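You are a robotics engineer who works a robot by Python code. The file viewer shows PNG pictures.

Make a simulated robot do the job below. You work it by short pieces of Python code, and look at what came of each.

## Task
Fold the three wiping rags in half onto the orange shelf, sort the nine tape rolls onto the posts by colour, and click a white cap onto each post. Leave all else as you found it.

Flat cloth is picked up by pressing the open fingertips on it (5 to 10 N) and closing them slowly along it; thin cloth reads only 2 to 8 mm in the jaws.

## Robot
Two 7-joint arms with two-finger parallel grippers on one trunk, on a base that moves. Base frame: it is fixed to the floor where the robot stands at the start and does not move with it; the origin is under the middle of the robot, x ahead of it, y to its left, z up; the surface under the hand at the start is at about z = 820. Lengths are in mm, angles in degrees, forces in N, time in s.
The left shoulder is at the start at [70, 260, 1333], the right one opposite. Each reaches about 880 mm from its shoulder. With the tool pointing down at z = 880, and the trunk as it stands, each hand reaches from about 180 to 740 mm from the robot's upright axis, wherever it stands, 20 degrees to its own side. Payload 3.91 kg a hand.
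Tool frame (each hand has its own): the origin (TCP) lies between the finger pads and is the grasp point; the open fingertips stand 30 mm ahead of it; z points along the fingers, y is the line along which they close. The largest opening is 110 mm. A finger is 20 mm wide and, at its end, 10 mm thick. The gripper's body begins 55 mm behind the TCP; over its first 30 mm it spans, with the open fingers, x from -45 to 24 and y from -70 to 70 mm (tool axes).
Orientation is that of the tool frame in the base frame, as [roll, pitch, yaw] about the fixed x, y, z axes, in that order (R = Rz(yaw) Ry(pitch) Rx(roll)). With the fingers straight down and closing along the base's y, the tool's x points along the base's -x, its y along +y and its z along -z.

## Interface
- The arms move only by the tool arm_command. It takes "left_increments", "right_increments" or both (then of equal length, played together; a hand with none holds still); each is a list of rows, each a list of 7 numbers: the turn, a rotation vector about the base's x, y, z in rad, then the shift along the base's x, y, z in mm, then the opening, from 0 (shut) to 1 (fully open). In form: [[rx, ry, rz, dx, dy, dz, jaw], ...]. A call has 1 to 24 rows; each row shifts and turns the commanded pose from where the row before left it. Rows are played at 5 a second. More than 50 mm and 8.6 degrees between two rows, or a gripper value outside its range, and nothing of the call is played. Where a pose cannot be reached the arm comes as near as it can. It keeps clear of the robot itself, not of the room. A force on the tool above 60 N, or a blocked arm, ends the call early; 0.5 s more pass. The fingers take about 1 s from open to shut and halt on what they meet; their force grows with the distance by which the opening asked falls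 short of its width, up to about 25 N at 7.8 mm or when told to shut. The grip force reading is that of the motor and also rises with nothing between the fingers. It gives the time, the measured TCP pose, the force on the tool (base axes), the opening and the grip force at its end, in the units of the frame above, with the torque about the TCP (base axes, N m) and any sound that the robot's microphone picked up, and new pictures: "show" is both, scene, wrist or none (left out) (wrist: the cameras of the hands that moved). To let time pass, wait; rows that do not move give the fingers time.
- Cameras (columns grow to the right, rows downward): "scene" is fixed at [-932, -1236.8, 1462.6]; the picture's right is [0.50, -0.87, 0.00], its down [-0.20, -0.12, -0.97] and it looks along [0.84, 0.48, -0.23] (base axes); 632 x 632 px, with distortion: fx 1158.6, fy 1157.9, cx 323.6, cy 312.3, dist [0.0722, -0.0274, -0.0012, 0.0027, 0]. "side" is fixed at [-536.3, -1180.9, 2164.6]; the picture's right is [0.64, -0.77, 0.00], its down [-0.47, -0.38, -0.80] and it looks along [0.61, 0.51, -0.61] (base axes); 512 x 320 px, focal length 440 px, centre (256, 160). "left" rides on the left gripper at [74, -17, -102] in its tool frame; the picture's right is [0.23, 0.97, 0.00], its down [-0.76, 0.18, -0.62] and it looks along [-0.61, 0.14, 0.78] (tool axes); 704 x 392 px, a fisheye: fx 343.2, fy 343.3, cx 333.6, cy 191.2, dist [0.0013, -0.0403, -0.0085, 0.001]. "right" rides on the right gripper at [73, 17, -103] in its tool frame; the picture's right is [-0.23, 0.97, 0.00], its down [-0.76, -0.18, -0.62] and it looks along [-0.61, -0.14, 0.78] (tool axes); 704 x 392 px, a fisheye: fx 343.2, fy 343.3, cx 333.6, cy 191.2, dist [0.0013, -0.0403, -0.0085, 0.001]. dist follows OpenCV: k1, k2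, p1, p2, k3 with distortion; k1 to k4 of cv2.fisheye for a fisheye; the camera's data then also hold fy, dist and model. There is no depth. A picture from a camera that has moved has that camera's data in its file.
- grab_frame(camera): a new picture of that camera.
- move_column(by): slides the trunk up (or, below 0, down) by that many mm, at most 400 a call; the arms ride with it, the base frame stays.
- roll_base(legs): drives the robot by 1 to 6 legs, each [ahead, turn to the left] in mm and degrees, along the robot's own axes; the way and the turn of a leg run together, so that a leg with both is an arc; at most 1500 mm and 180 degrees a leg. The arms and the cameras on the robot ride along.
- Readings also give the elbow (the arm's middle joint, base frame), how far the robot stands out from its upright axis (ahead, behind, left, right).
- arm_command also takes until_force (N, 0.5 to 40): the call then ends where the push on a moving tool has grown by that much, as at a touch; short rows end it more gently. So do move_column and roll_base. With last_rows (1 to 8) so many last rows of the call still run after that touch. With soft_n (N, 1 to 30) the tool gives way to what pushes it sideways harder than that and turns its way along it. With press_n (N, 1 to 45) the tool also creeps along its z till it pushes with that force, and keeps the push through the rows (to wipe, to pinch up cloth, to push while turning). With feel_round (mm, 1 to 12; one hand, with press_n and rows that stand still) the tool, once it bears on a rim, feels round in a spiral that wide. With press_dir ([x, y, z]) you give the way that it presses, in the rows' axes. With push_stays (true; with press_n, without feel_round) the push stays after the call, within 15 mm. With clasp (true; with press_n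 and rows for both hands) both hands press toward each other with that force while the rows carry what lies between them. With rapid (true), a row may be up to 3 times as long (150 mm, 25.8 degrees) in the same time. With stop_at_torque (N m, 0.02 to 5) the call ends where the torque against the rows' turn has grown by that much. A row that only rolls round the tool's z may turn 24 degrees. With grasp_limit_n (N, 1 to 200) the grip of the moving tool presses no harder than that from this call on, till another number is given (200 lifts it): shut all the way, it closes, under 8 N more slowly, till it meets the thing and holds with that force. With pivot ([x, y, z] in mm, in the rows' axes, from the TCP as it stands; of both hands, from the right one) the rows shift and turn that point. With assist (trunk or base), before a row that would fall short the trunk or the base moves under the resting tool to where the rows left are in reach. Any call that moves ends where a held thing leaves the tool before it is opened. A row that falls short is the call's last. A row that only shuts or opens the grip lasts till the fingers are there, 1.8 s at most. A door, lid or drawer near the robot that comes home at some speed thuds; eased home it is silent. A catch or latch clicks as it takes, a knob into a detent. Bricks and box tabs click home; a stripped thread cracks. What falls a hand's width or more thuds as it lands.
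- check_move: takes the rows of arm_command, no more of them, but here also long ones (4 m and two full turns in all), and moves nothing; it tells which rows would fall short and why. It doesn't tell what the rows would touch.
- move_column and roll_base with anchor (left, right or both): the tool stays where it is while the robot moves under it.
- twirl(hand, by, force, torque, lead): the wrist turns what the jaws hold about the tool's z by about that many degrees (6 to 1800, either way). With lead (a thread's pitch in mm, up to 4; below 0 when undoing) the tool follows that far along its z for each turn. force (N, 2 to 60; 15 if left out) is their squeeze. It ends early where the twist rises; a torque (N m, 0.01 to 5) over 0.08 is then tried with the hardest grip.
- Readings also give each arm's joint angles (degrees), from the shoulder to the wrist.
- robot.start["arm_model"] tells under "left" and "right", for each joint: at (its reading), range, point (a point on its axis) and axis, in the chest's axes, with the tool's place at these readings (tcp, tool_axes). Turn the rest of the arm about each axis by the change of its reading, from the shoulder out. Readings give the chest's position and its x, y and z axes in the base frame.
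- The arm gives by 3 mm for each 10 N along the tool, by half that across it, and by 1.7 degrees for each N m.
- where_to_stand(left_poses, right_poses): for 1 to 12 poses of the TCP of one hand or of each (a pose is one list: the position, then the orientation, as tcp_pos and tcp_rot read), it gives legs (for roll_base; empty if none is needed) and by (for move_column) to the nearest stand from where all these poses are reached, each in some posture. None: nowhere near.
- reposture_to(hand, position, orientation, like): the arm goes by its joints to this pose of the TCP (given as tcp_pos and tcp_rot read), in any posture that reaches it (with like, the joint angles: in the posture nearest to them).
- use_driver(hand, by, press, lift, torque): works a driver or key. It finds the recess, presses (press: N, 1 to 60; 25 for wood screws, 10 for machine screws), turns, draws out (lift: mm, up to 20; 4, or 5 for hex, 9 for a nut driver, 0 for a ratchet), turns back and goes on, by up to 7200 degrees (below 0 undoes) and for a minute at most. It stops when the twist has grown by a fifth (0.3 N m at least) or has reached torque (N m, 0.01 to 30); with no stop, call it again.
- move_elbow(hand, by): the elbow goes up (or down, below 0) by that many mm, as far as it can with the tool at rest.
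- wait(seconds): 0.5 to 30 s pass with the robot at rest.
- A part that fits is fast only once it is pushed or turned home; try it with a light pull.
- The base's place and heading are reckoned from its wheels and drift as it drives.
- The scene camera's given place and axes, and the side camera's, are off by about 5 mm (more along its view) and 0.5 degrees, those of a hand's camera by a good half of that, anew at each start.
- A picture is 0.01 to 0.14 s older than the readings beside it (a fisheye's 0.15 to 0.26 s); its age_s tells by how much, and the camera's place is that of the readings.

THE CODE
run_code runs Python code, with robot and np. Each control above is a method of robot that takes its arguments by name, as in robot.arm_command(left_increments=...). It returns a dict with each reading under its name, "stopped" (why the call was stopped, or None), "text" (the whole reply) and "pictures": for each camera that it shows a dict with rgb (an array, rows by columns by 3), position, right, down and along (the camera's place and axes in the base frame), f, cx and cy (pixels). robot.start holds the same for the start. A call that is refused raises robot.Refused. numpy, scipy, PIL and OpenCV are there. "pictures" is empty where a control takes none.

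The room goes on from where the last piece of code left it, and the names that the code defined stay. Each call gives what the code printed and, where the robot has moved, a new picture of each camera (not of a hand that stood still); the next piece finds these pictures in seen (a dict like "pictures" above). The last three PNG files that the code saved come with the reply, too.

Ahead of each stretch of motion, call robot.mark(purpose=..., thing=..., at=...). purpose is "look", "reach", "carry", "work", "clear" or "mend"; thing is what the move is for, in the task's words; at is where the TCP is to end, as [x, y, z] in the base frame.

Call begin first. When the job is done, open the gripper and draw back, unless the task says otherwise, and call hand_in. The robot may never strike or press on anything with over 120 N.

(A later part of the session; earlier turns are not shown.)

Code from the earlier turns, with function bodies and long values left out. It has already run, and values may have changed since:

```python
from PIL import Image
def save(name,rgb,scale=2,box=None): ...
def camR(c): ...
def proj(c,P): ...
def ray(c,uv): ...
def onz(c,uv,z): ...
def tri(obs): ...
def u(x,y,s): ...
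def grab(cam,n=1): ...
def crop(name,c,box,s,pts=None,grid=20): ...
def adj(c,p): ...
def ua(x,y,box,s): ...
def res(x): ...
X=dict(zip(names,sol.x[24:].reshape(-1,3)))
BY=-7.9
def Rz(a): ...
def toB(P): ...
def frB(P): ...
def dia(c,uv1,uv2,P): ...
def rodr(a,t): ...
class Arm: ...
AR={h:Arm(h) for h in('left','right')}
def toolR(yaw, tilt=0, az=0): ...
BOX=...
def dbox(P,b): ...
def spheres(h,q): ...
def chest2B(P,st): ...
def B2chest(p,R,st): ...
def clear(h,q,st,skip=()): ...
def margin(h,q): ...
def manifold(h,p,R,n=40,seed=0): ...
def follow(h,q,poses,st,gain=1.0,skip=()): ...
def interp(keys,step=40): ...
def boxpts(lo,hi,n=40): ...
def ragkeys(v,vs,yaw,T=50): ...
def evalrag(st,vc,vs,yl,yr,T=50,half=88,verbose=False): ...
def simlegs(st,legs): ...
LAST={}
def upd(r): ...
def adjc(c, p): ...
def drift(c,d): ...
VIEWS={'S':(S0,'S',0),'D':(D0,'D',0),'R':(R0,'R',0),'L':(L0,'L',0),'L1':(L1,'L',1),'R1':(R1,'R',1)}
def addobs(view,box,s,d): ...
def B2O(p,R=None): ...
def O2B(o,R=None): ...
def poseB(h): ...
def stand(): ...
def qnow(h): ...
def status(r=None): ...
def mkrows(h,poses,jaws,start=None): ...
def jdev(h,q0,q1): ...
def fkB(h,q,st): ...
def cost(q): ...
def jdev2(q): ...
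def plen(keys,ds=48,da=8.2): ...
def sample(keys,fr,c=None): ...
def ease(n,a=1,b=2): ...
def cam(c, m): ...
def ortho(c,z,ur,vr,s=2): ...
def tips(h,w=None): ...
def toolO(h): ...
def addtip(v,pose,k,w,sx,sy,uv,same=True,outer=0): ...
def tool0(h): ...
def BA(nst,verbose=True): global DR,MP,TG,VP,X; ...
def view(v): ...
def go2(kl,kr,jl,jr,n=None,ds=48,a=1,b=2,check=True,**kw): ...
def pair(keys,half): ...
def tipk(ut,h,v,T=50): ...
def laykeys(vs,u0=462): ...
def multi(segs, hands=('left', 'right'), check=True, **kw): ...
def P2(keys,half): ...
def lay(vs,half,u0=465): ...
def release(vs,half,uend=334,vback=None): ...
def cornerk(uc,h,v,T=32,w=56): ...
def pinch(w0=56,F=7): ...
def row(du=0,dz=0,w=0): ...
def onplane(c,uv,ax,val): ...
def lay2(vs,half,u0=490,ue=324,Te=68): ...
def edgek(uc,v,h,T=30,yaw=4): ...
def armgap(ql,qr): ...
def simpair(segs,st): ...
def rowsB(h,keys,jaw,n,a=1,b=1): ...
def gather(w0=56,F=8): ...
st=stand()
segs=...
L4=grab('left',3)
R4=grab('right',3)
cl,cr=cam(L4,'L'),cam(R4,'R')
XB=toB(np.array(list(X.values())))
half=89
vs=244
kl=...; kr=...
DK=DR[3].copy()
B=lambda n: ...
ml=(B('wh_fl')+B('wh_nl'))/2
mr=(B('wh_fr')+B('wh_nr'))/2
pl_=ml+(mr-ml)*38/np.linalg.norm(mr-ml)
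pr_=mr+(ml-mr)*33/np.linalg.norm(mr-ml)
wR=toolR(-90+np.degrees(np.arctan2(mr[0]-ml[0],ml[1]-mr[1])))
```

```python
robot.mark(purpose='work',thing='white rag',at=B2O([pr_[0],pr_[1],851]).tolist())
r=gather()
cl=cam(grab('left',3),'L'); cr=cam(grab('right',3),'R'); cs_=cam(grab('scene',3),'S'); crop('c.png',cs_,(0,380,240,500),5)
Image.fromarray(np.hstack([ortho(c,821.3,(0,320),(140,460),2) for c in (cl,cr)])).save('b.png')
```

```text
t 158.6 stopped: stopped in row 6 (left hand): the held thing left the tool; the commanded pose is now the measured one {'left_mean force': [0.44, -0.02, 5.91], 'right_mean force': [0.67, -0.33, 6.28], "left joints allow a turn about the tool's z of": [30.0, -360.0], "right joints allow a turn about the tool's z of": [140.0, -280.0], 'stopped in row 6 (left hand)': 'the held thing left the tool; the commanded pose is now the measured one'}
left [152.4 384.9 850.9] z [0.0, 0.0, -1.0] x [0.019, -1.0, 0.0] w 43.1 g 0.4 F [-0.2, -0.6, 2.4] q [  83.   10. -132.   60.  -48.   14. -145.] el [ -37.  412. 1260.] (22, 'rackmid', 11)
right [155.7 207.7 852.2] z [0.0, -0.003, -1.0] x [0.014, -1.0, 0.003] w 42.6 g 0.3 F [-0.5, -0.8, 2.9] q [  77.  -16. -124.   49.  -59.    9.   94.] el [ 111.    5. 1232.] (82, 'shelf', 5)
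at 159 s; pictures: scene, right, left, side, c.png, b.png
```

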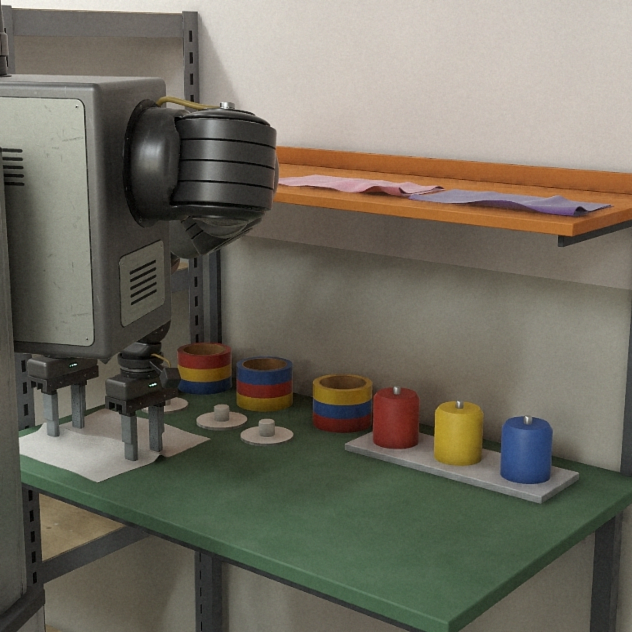

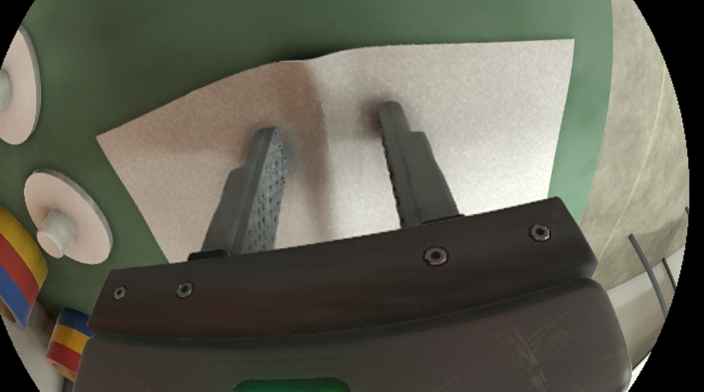

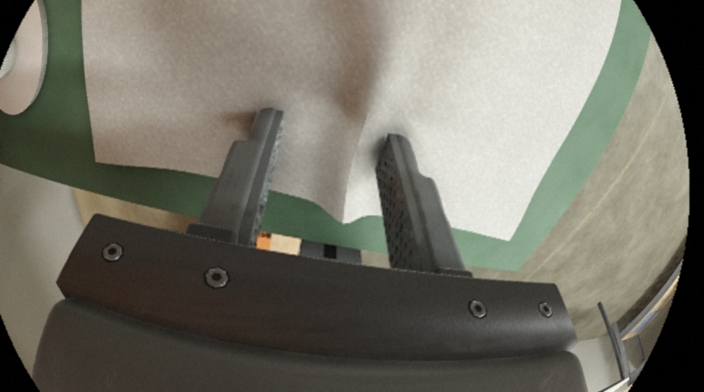

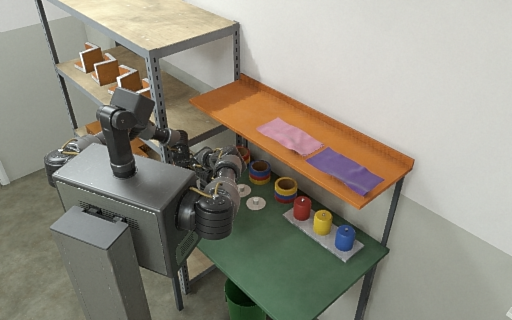

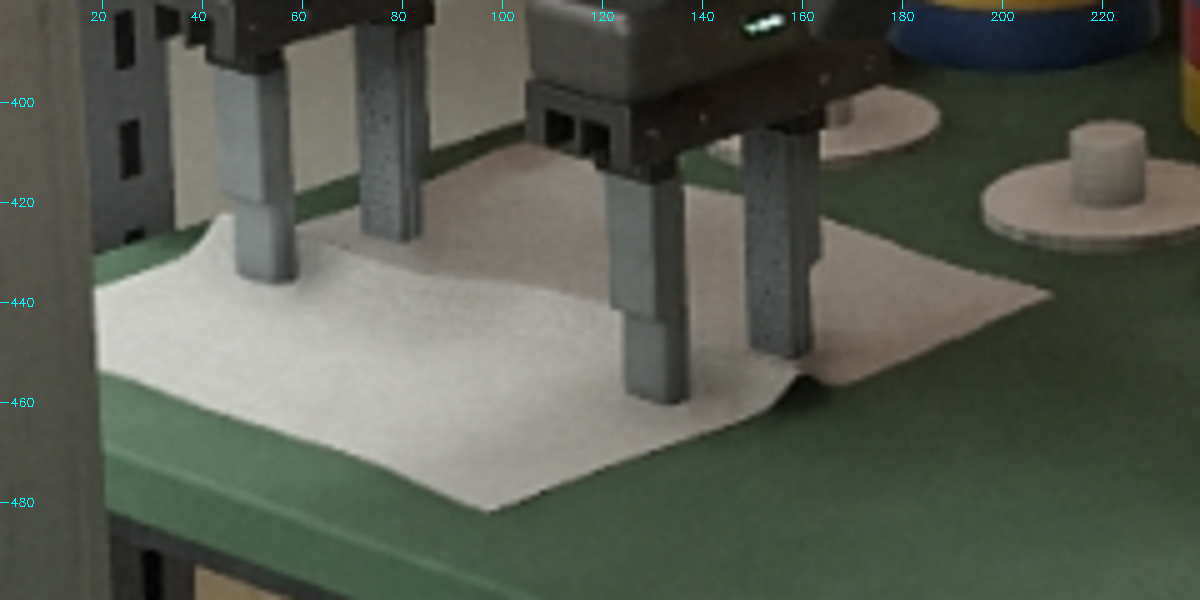

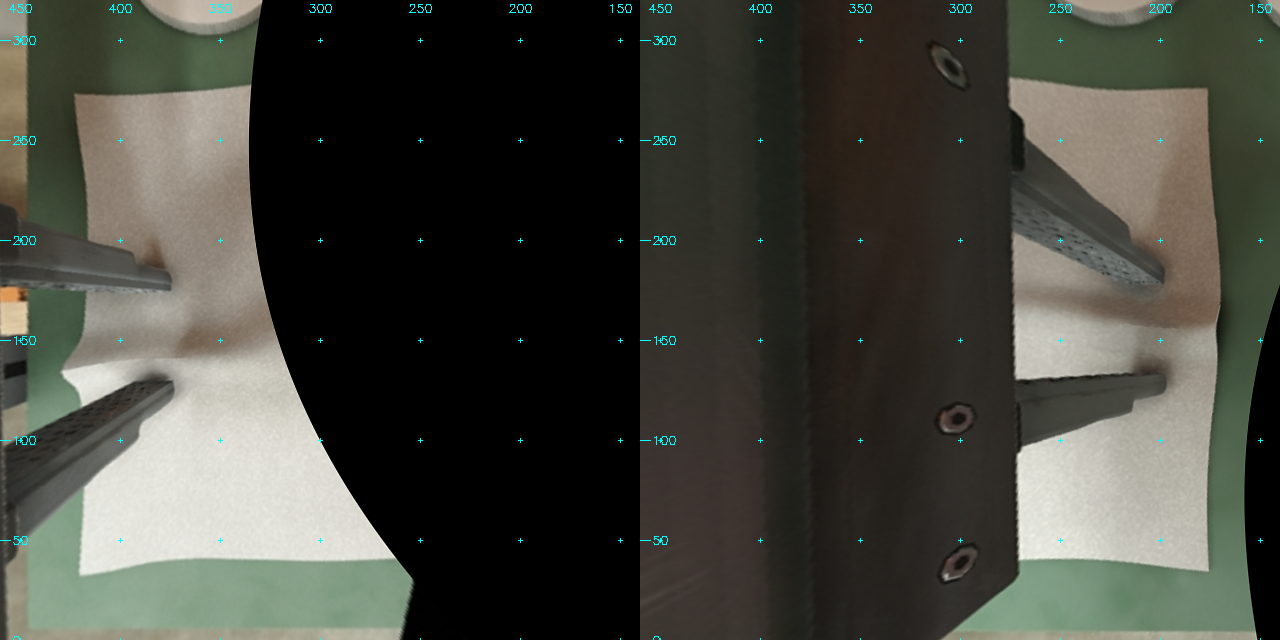

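```python
def gather_on(F=7.5):
    for i in range(4):
        w0=max(LAST['left_width'],LAST['right_width'])
        if w0<11: break
        ws=list(np.arange(w0-6,12,-6))+[9]
        rows=[[0,0,0,0,0,0,w0/110]]*2+[[0,0,0,0,0,0,w/110] for w in ws]
        r=robot.arm_command(left_increments=rows,right_increments=rows,press_n=F); status(r)
        if not r['stopped']: break
gather_on()
cl=cam(grab('left',3),'L'); cr=cam(grab('right',3),'R'); cs_=cam(grab('scene',3),'S'); crop('c.png',cs_,(0,380,240,500),5)
Image.fromarray(np.hstack([ortho(c,821.3,(0,320),(140,460),2) for c in (cl,cr)])).save('b.png')
```

```text
t 160.6 stopped: None {'left_mean force': [-1.1, -0.57, 6.76], 'right_mean force': [-0.51, -0.66, 6.53], "left joints allow a turn about the tool's z of": [30.0, -360.0], "right joints allow a turn about the tool's z of": [140.0, -280.0]}
left [151.7 384.8 850.7] z [0.002, 0.005, -1.0] x [0.019, -1.0, -0.005] w 10.9 g 3.5 F [-1.2, -0.9, 6.5] q [  82.   10. -132.   60.  -48.   13. -145.] el [ -37.  411. 1260.] (22, 'rackmid', 11)
right [155.1 208.2 852.1] z [0.002, 0.0, -1.0] x [0.01, -1.0, -0.0] w 9.5 g 1.6 F [-1.5, 0.1, 7.8] q [  77.  -16. -124.   48.  -59.    9.   94.] el [ 111.    6. 1232.] (83, 'shelf', 5)
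at 161 s; pictures: scene, right, left, side, c.png, b.png
```

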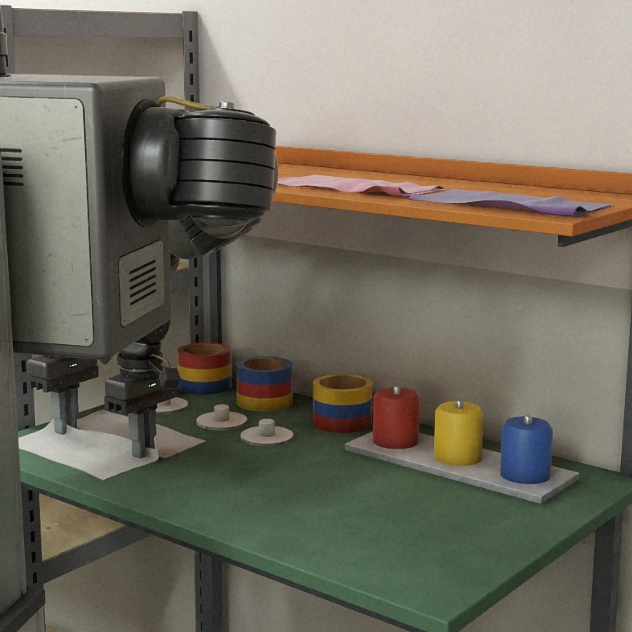

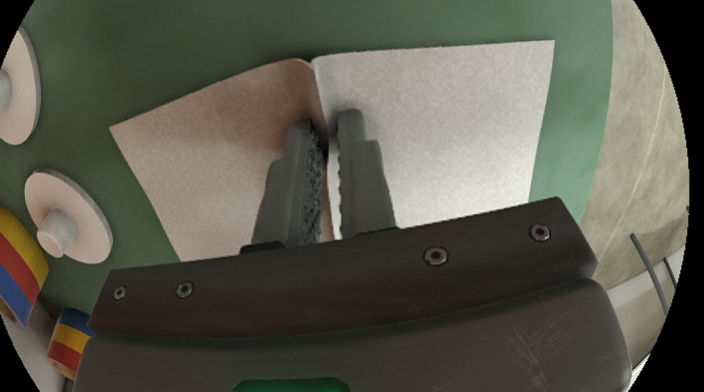

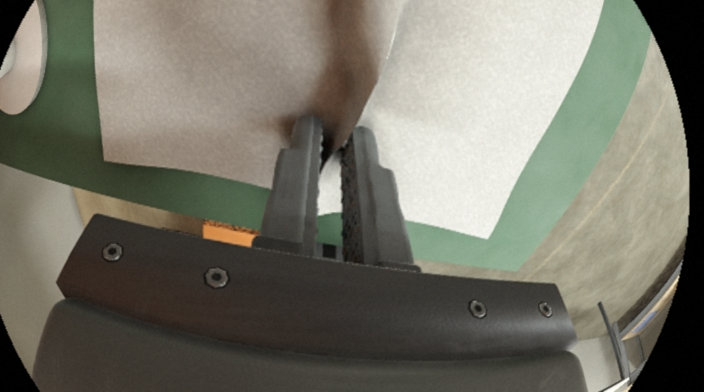

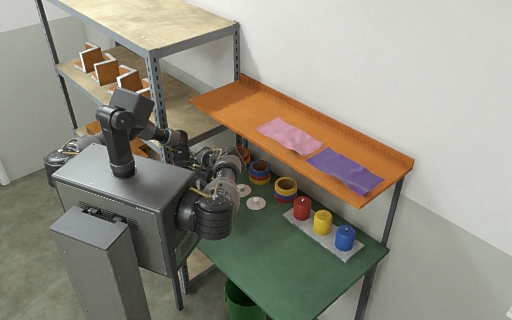

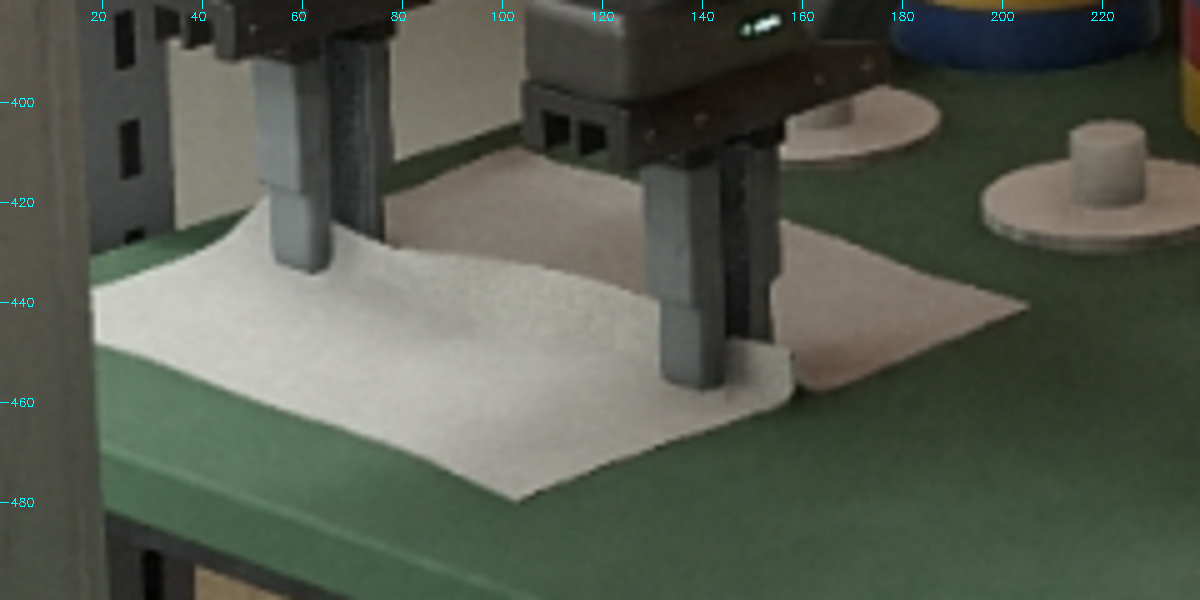

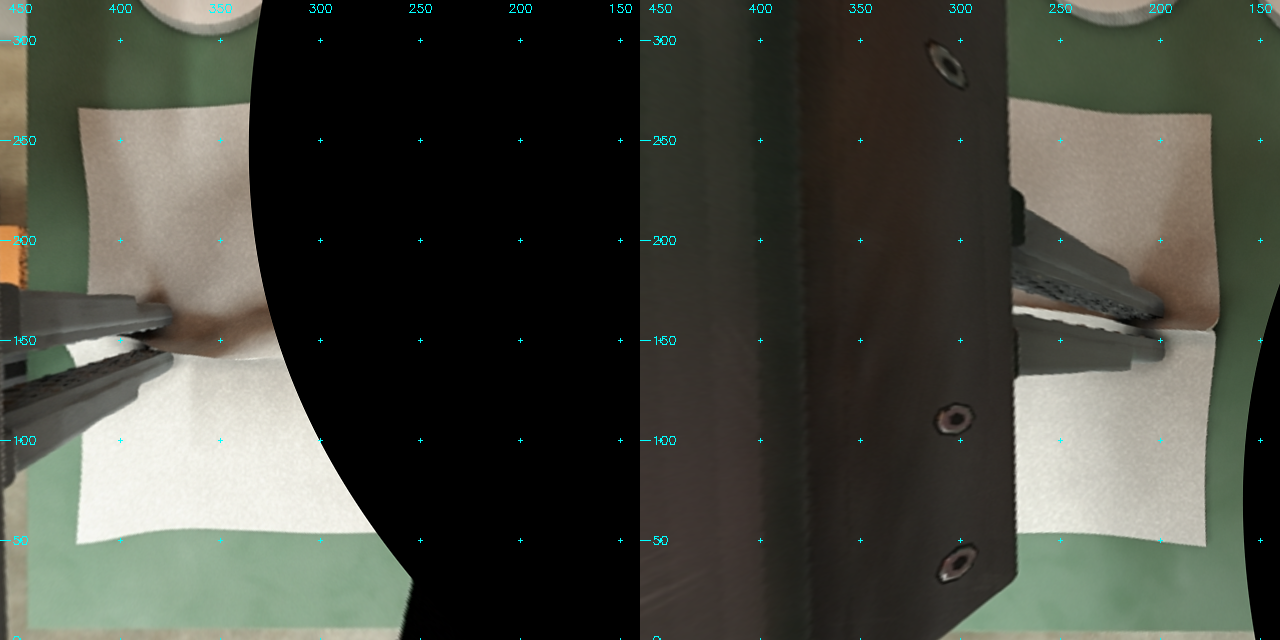

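```python
eu=Rz(BY-DK[2])@np.array([1,0,0.])
status(robot.arm_command(left_increments=[row(4,0,0),row(1.5,3,0),row(),row()],right_increments=[row(0,1,0),row(0,2.5,0),row(),row()]))
cl=cam(grab('left',2),'L'); cr=cam(grab('right',2),'R'); cs_=cam(grab('scene',3),'S'); crop('c.png',cs_,(0,380,240,500),5)
Image.fromarray(np.hstack([ortho(c,821.3,(0,320),(140,460),2) for c in (cl,cr)])).save('b.png'); crop('a.png',cl,(240,0,440,220),4)
```

```text
t 161.8 stopped: None {'left_mean force': [-2.15, -2.13, 2.99], 'right_mean force': [0.13, 0.46, 1.45], "left joints allow a turn about the tool's z of": [30.0, -360.0], "right joints allow a turn about the tool's z of": [140.0, -280.0]}
left [157.1 384.8 850.9] z [-0.002, -0.0, -1.0] x [0.019, -1.0, 0.0] w 3.4 g 4.6 F [-2.0, -1.8, 3.2] q [  82.    9. -132.   58.  -48.   15. -145.] el [ -34.  407. 1259.] (21, 'rackmid', 11)
right [156.  208.7 852.6] z [0.002, 0.002, -1.0] x [0.01, -1.0, -0.002] w 2.5 g 8.5 F [0.2, 0.5, 0.7] q [  77.  -16. -124.   49.  -59.    9.   94.] el [ 111.    5. 1232.] (81, 'shelf', 5)
at 162 s; pictures: scene, right, left, side, c.png, b.png, a.png
```

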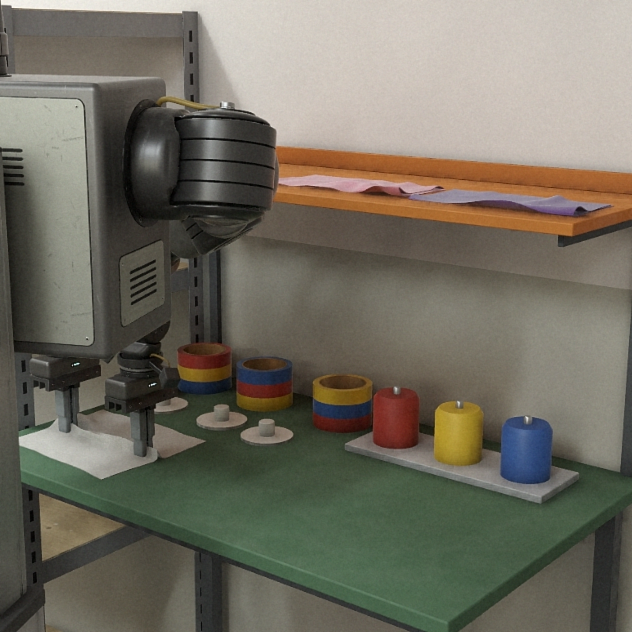

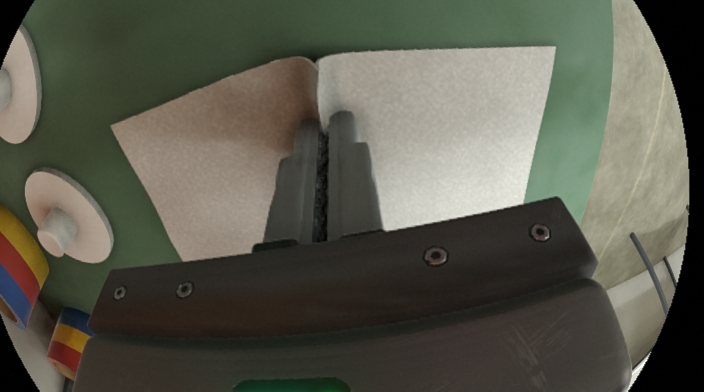

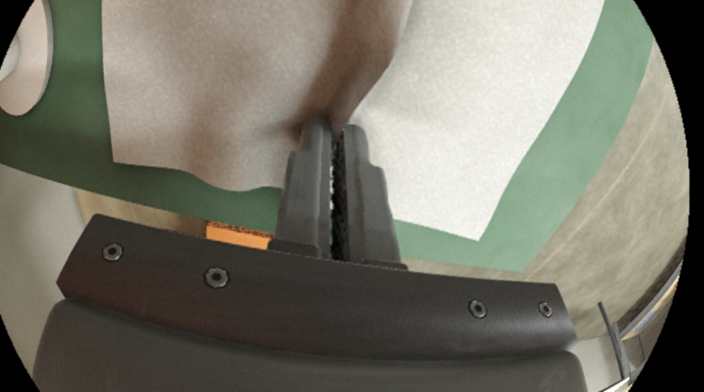

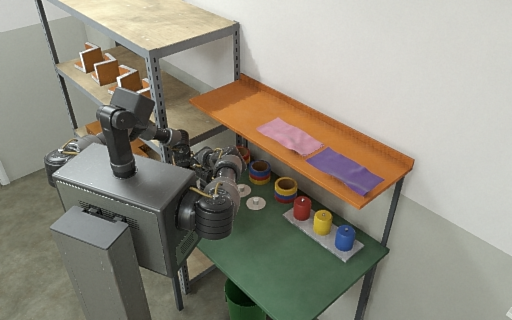

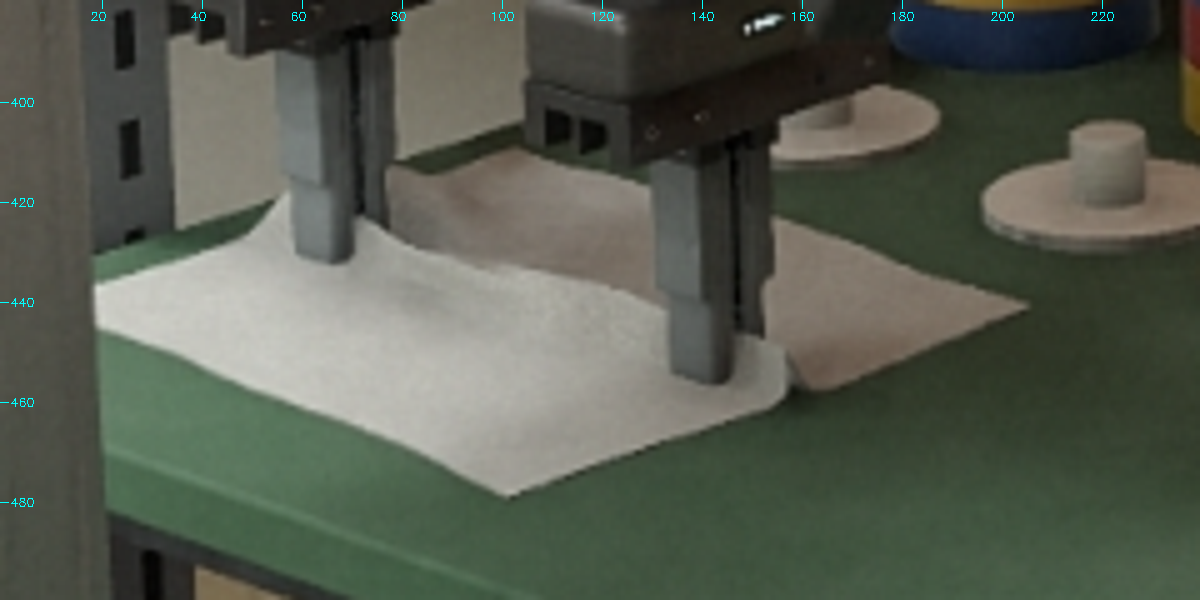

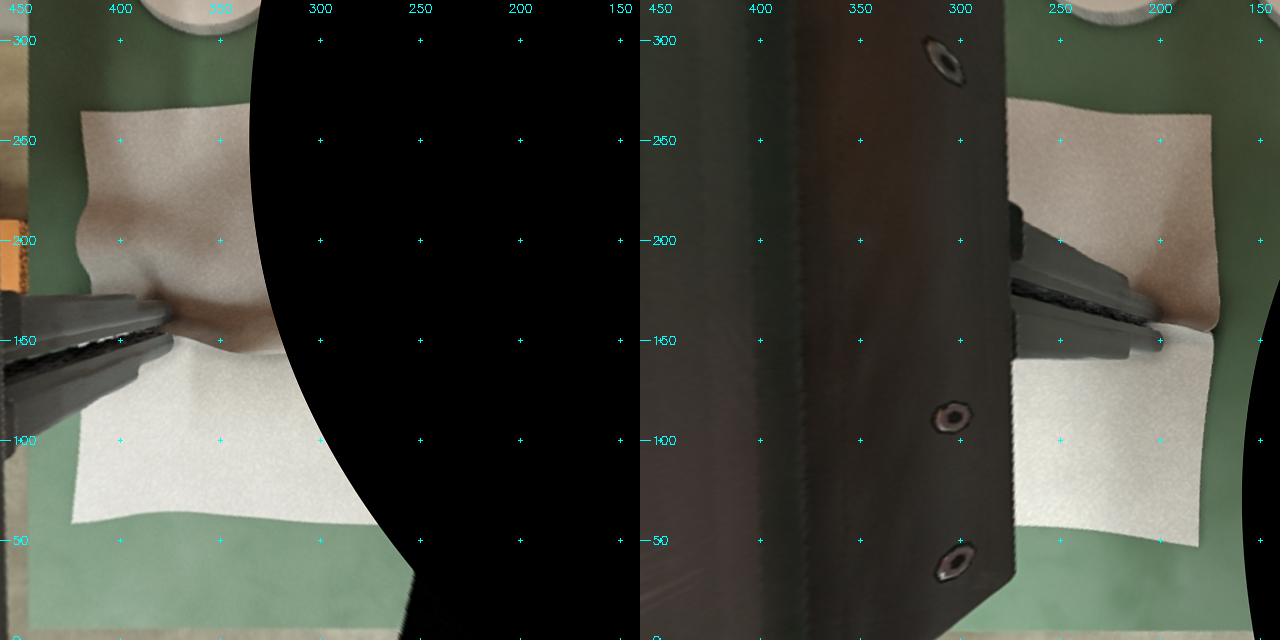

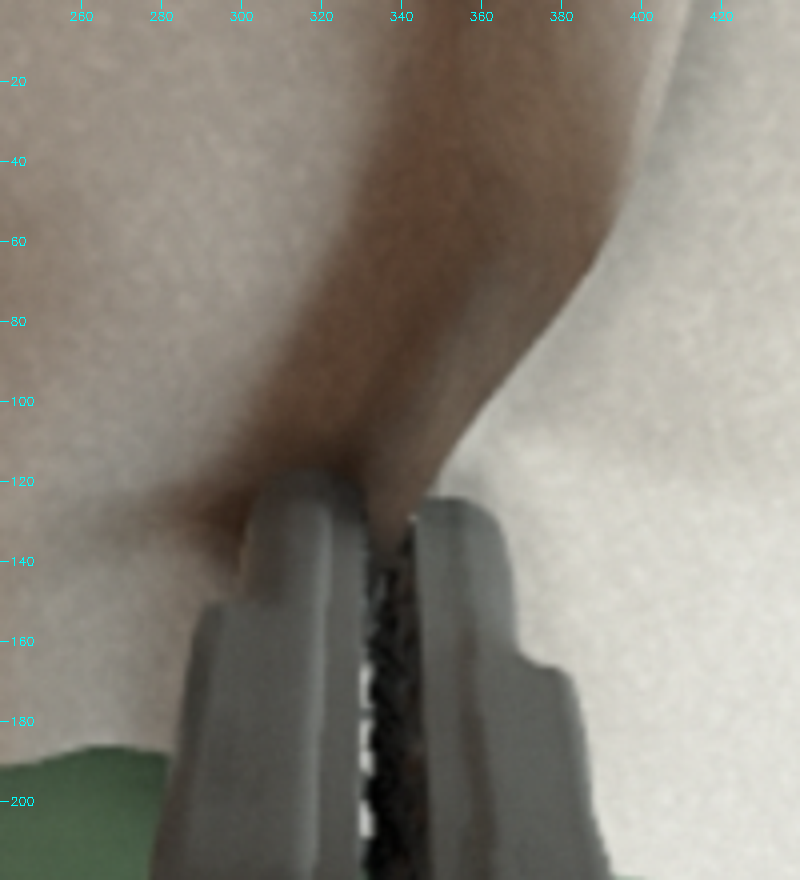

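```python
robot.mark(purpose='carry',thing='white rag',at=B2O([298,155,1266]).tolist())
half=88
r=multi([(P2([([156,296,878],0)],half),0,4,2,0)])
```

```text
t 163.0 stopped: None {"left joints allow a turn about the tool's z of": [30.0, -350.0], "right joints allow a turn about the tool's z of": [100.0, -290.0]}
left [157.7 384.7 877.5] z [-0.002, 0.0, -1.0] x [-0.0, -1.0, -0.0] w 2.8 g 3.2 F [0.1, -0.3, 0.0] q [  86.   10. -132.   63.  -50.   14. -145.] el [ -36.  416. 1282.] (21, 'rackmid', 11)
right [156.9 207.8 877.3] z [-0.003, -0.003, -1.0] x [0.002, -1.0, 0.003] w 2.5 g 8.9 F [0.3, -0.2, 0.4] q [  80.  -14. -121.   53.  -61.    8.   96.] el [ 123.   -0. 1250.] (70, 'shelf', 5)
at 163 s; pictures: scene, right, left, side
```

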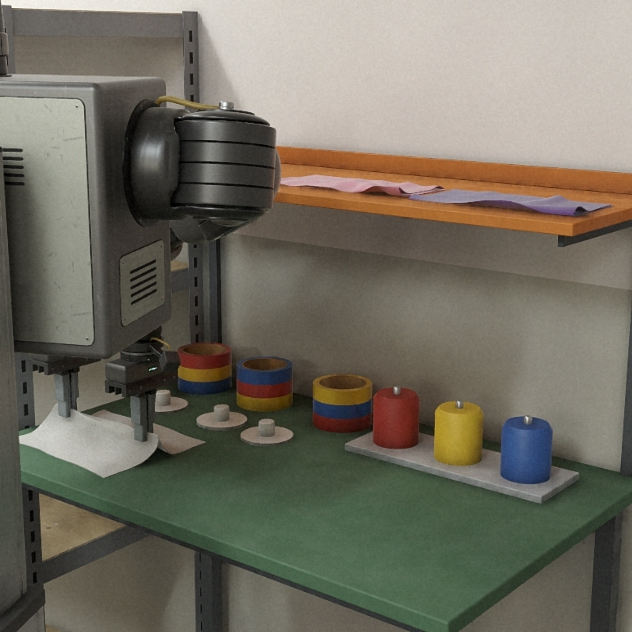

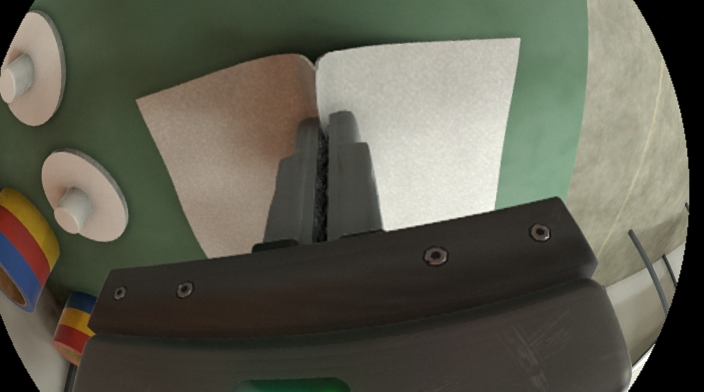

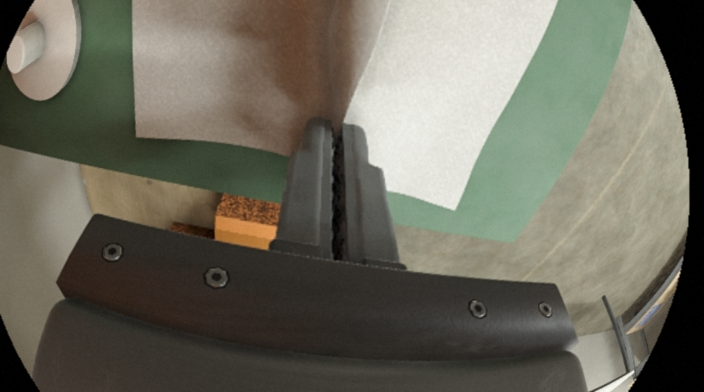

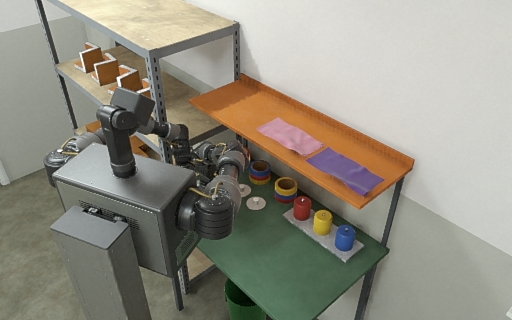

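```python
r=multi([(P2([([156,296,900],0),([156,292,985],2)],half),0,6,2,1)],grasp_limit_n=24)
cs_=cam(grab('scene',3),'S'); crop('c.png',cs_,(0,320,240,480),5)
```

```text
t 164.8 stopped: None {"left joints allow a turn about the tool's z of": [40.0, -320.0], "right joints allow a turn about the tool's z of": [70.0, -300.0]}
left [156.  380.4 984.9] z [0.035, -0.002, -0.999] x [-0.002, -1.0, 0.002] w 2.8 g 3.0 F [0.1, -0.4, -0.5] q [  98.   16. -127.   78.  -56.   13. -139.] el [ -53.  446. 1364.] (26, 'rackpost', 11)
right [155.6 203.4 985.3] z [0.037, 0.0, -0.999] x [0.002, -1.0, -0.0] w 2.5 g 8.6 F [-0.1, -0.4, 0.5] q [  92.  -10. -113.   71.  -69.    7.  105.] el [ 150.  -19. 1331.] (67, 'shelf', 10)
at 167 s; pictures: scene, right, left, side, c.png
```

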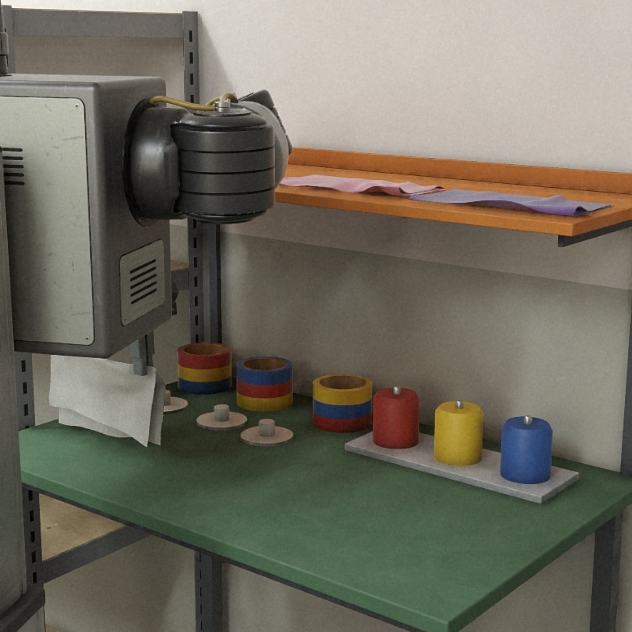

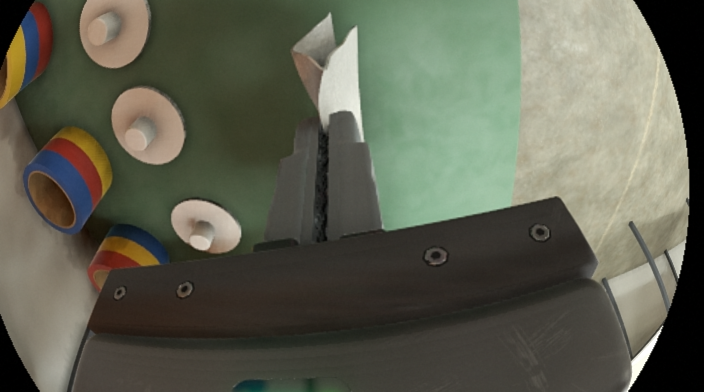

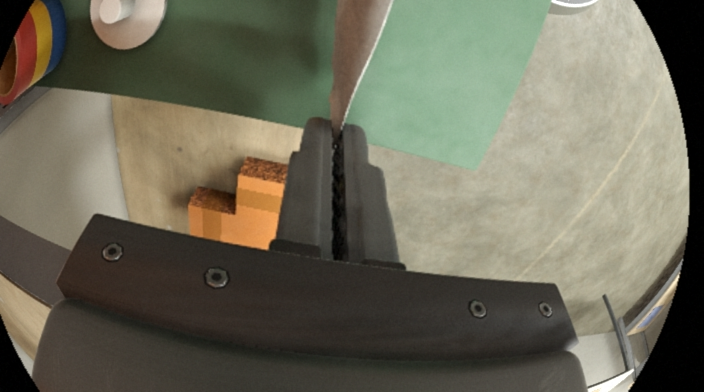

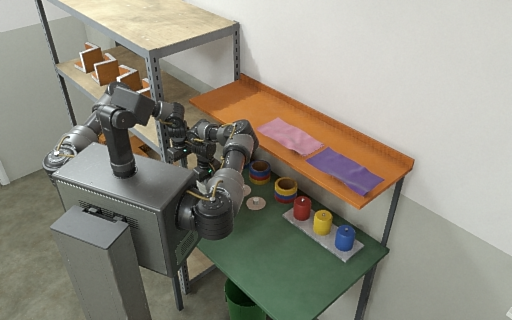

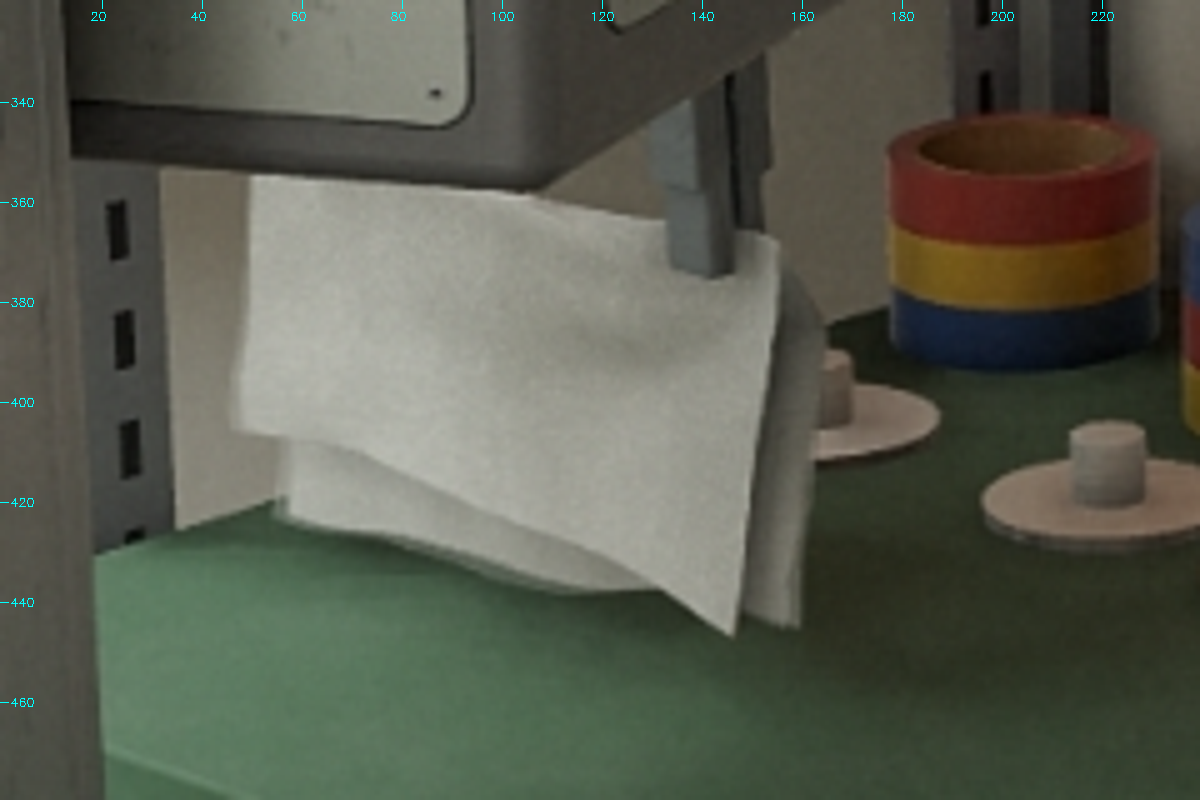

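```python
def tabk(ut,h,v,T): return ([ut-30*np.sin(np.radians(T)),v,820.5+h+30*np.cos(np.radians(T))],T)
vt=250; st=stand()
segs=[(P2([tabk(225,140,vt+15,18),tabk(262,132,vt,25)],half),0,6,1,2),
      (P2([tabk(246,112,vt,28),tabk(220,88,vt,33),tabk(186,56,vt,38),tabk(152,28,vt,43),tabk(128,13,vt,46)],half),0,11,1,2)]
print(simpair(segs,st))
robot.mark(purpose='mend',thing='white rag',at=B2O([106,vt+half,855]).tolist())
r=multi(segs)
cl=cam(grab('left',3),'L'); cr=cam(grab('right',3),'R'); cs_=cam(grab('scene',3),'S'); crop('c.png',cs_,(0,380,240,500),5)
Image.fromarray(np.hstack([ortho(c,823,(50,320),(90,410),2) for c in (cl,cr)])).save('b.png')
```

```text
([39, 38, 38, 38, 38, 38, 38, 38, 38, 38, 38, 38, 38, 39, 48, 54, 54], False, (12, 'table', 16))
Traceback (most recent call last):
  File "code73", line 8, in <module>
    r=multi(segs)
  File "code30", line 14, in multi
    if t!='every row is in reach': raise RuntimeError(t)
                                   ^^^^^^^^^^^^^^^^^^^^^
RuntimeError: right hand would fall short: row 15, 16, 17 (row 15: joint 2, 5 at its end (1 is at the shoulder); short by 4.0 mm and 1.0 degrees; another posture of the arm reaches the last pose; with assist the robot looks for a place from which the rows are in reach)
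at 167 s; pictures: scene, side
```

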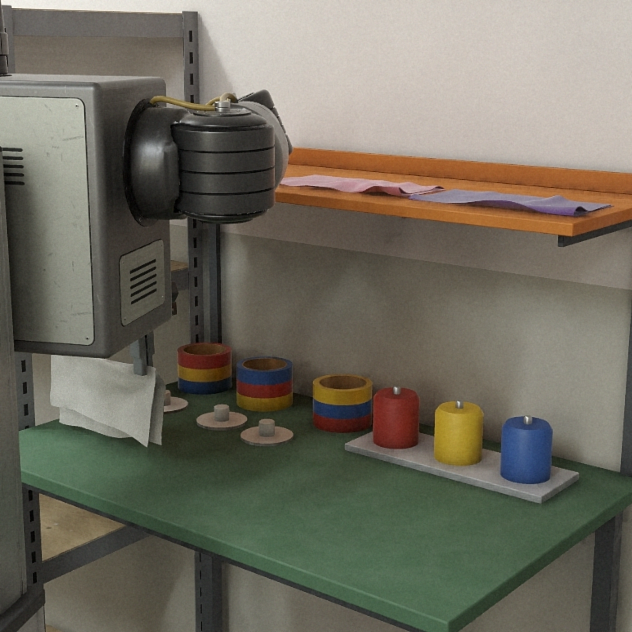

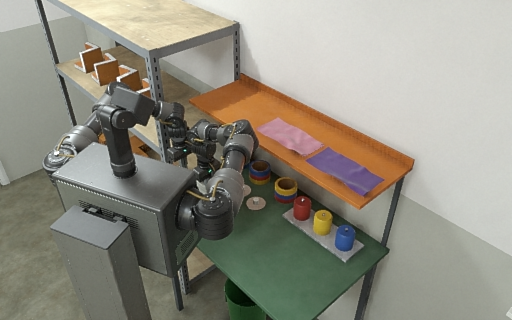

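```python
import inspect
print(poseB('left')); print(poseB('right')); print(stand())
```

```text
(array([156. , 380.4, 984.9]), array([[-0., -1.,  0.],
       [-1.,  0., -0.],
       [ 0., -0., -1.]]))
(array([155.6, 203.4, 985.3]), array([[ 0., -1.,  0.],
       [-1., -0.,  0.],
       [-0., -0., -1.]]))
(np.float64(-318.5934744021445), np.float64(-41.395572960744985), np.float64(23.72552862748147), np.float64(1330.1))
at 167 s; pictures: none, as the robot has not moved
```

```python
sc=cam(grab('scene',6),'S'); sd=cam(grab('side',6),'D')
lc=cam(grab('left',3),'L'); rc=cam(grab('right',3),'R')
Image.fromarray(sc['rgb']).resize((1264,1264),Image.BICUBIC).save('a.png')
Image.fromarray(sd['rgb']).resize((1280,800),Image.BICUBIC).save('b.png')
Image.fromarray(np.vstack([lc['rgb'],rc['rgb']])).resize((1056,1176),Image.BICUBIC).save('c.png')
print(sc['position'],sc['along'])
print(BOX)
status()
```

```text
[-1025.7 -1059.6  1462.6] [ 0.8  0.6 -0.2]
{'table': ([0, -450, 780], [550, 450, 820]), 'shelf': ([260, -450, 1220], [550, 450, 1238]), 'wall': ([553, -2000, 0], [600, 2000, 2500]), 'rackpost': ([106, 458, 0], [145, 497, 1500]), 'racktop': ([106, 458, 1440], [550, 1500, 1500]), 'rackmid': ([106, 458, 1000], [550, 1500, 1080]), 'posts': ([375, -365, 820], [475, -35, 922]), 'stacks': ([422, 5, 820], [528, 430, 893]), 'caps': ([294, 65, 820], [390, 400, 850]), 'brL': ([300, 420, 1195], [550, 445, 1222]), 'brR': ([300, -445, 1195], [550, -420, 1222])}
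left [156.  380.4 984.9] z [0.035, -0.002, -0.999] x [-0.002, -1.0, 0.002] w 2.8 g 3.0 F [0.1, -0.4, -0.5] q [  98.   16. -127.   78.  -56.   13. -139.] el [ -53.  446. 1364.] (26, 'rackpost', 11)
right [155.6 203.4 985.3] z [0.037, 0.0, -0.999] x [0.002, -1.0, -0.0] w 2.5 g 8.6 F [-0.1, -0.4, 0.5] q [  92.  -10. -113.   71.  -69.    7.  105.] el [ 150.  -19. 1331.] (67, 'shelf', 10)
at 167 s; pictures: a.png, b.png, c.png
```

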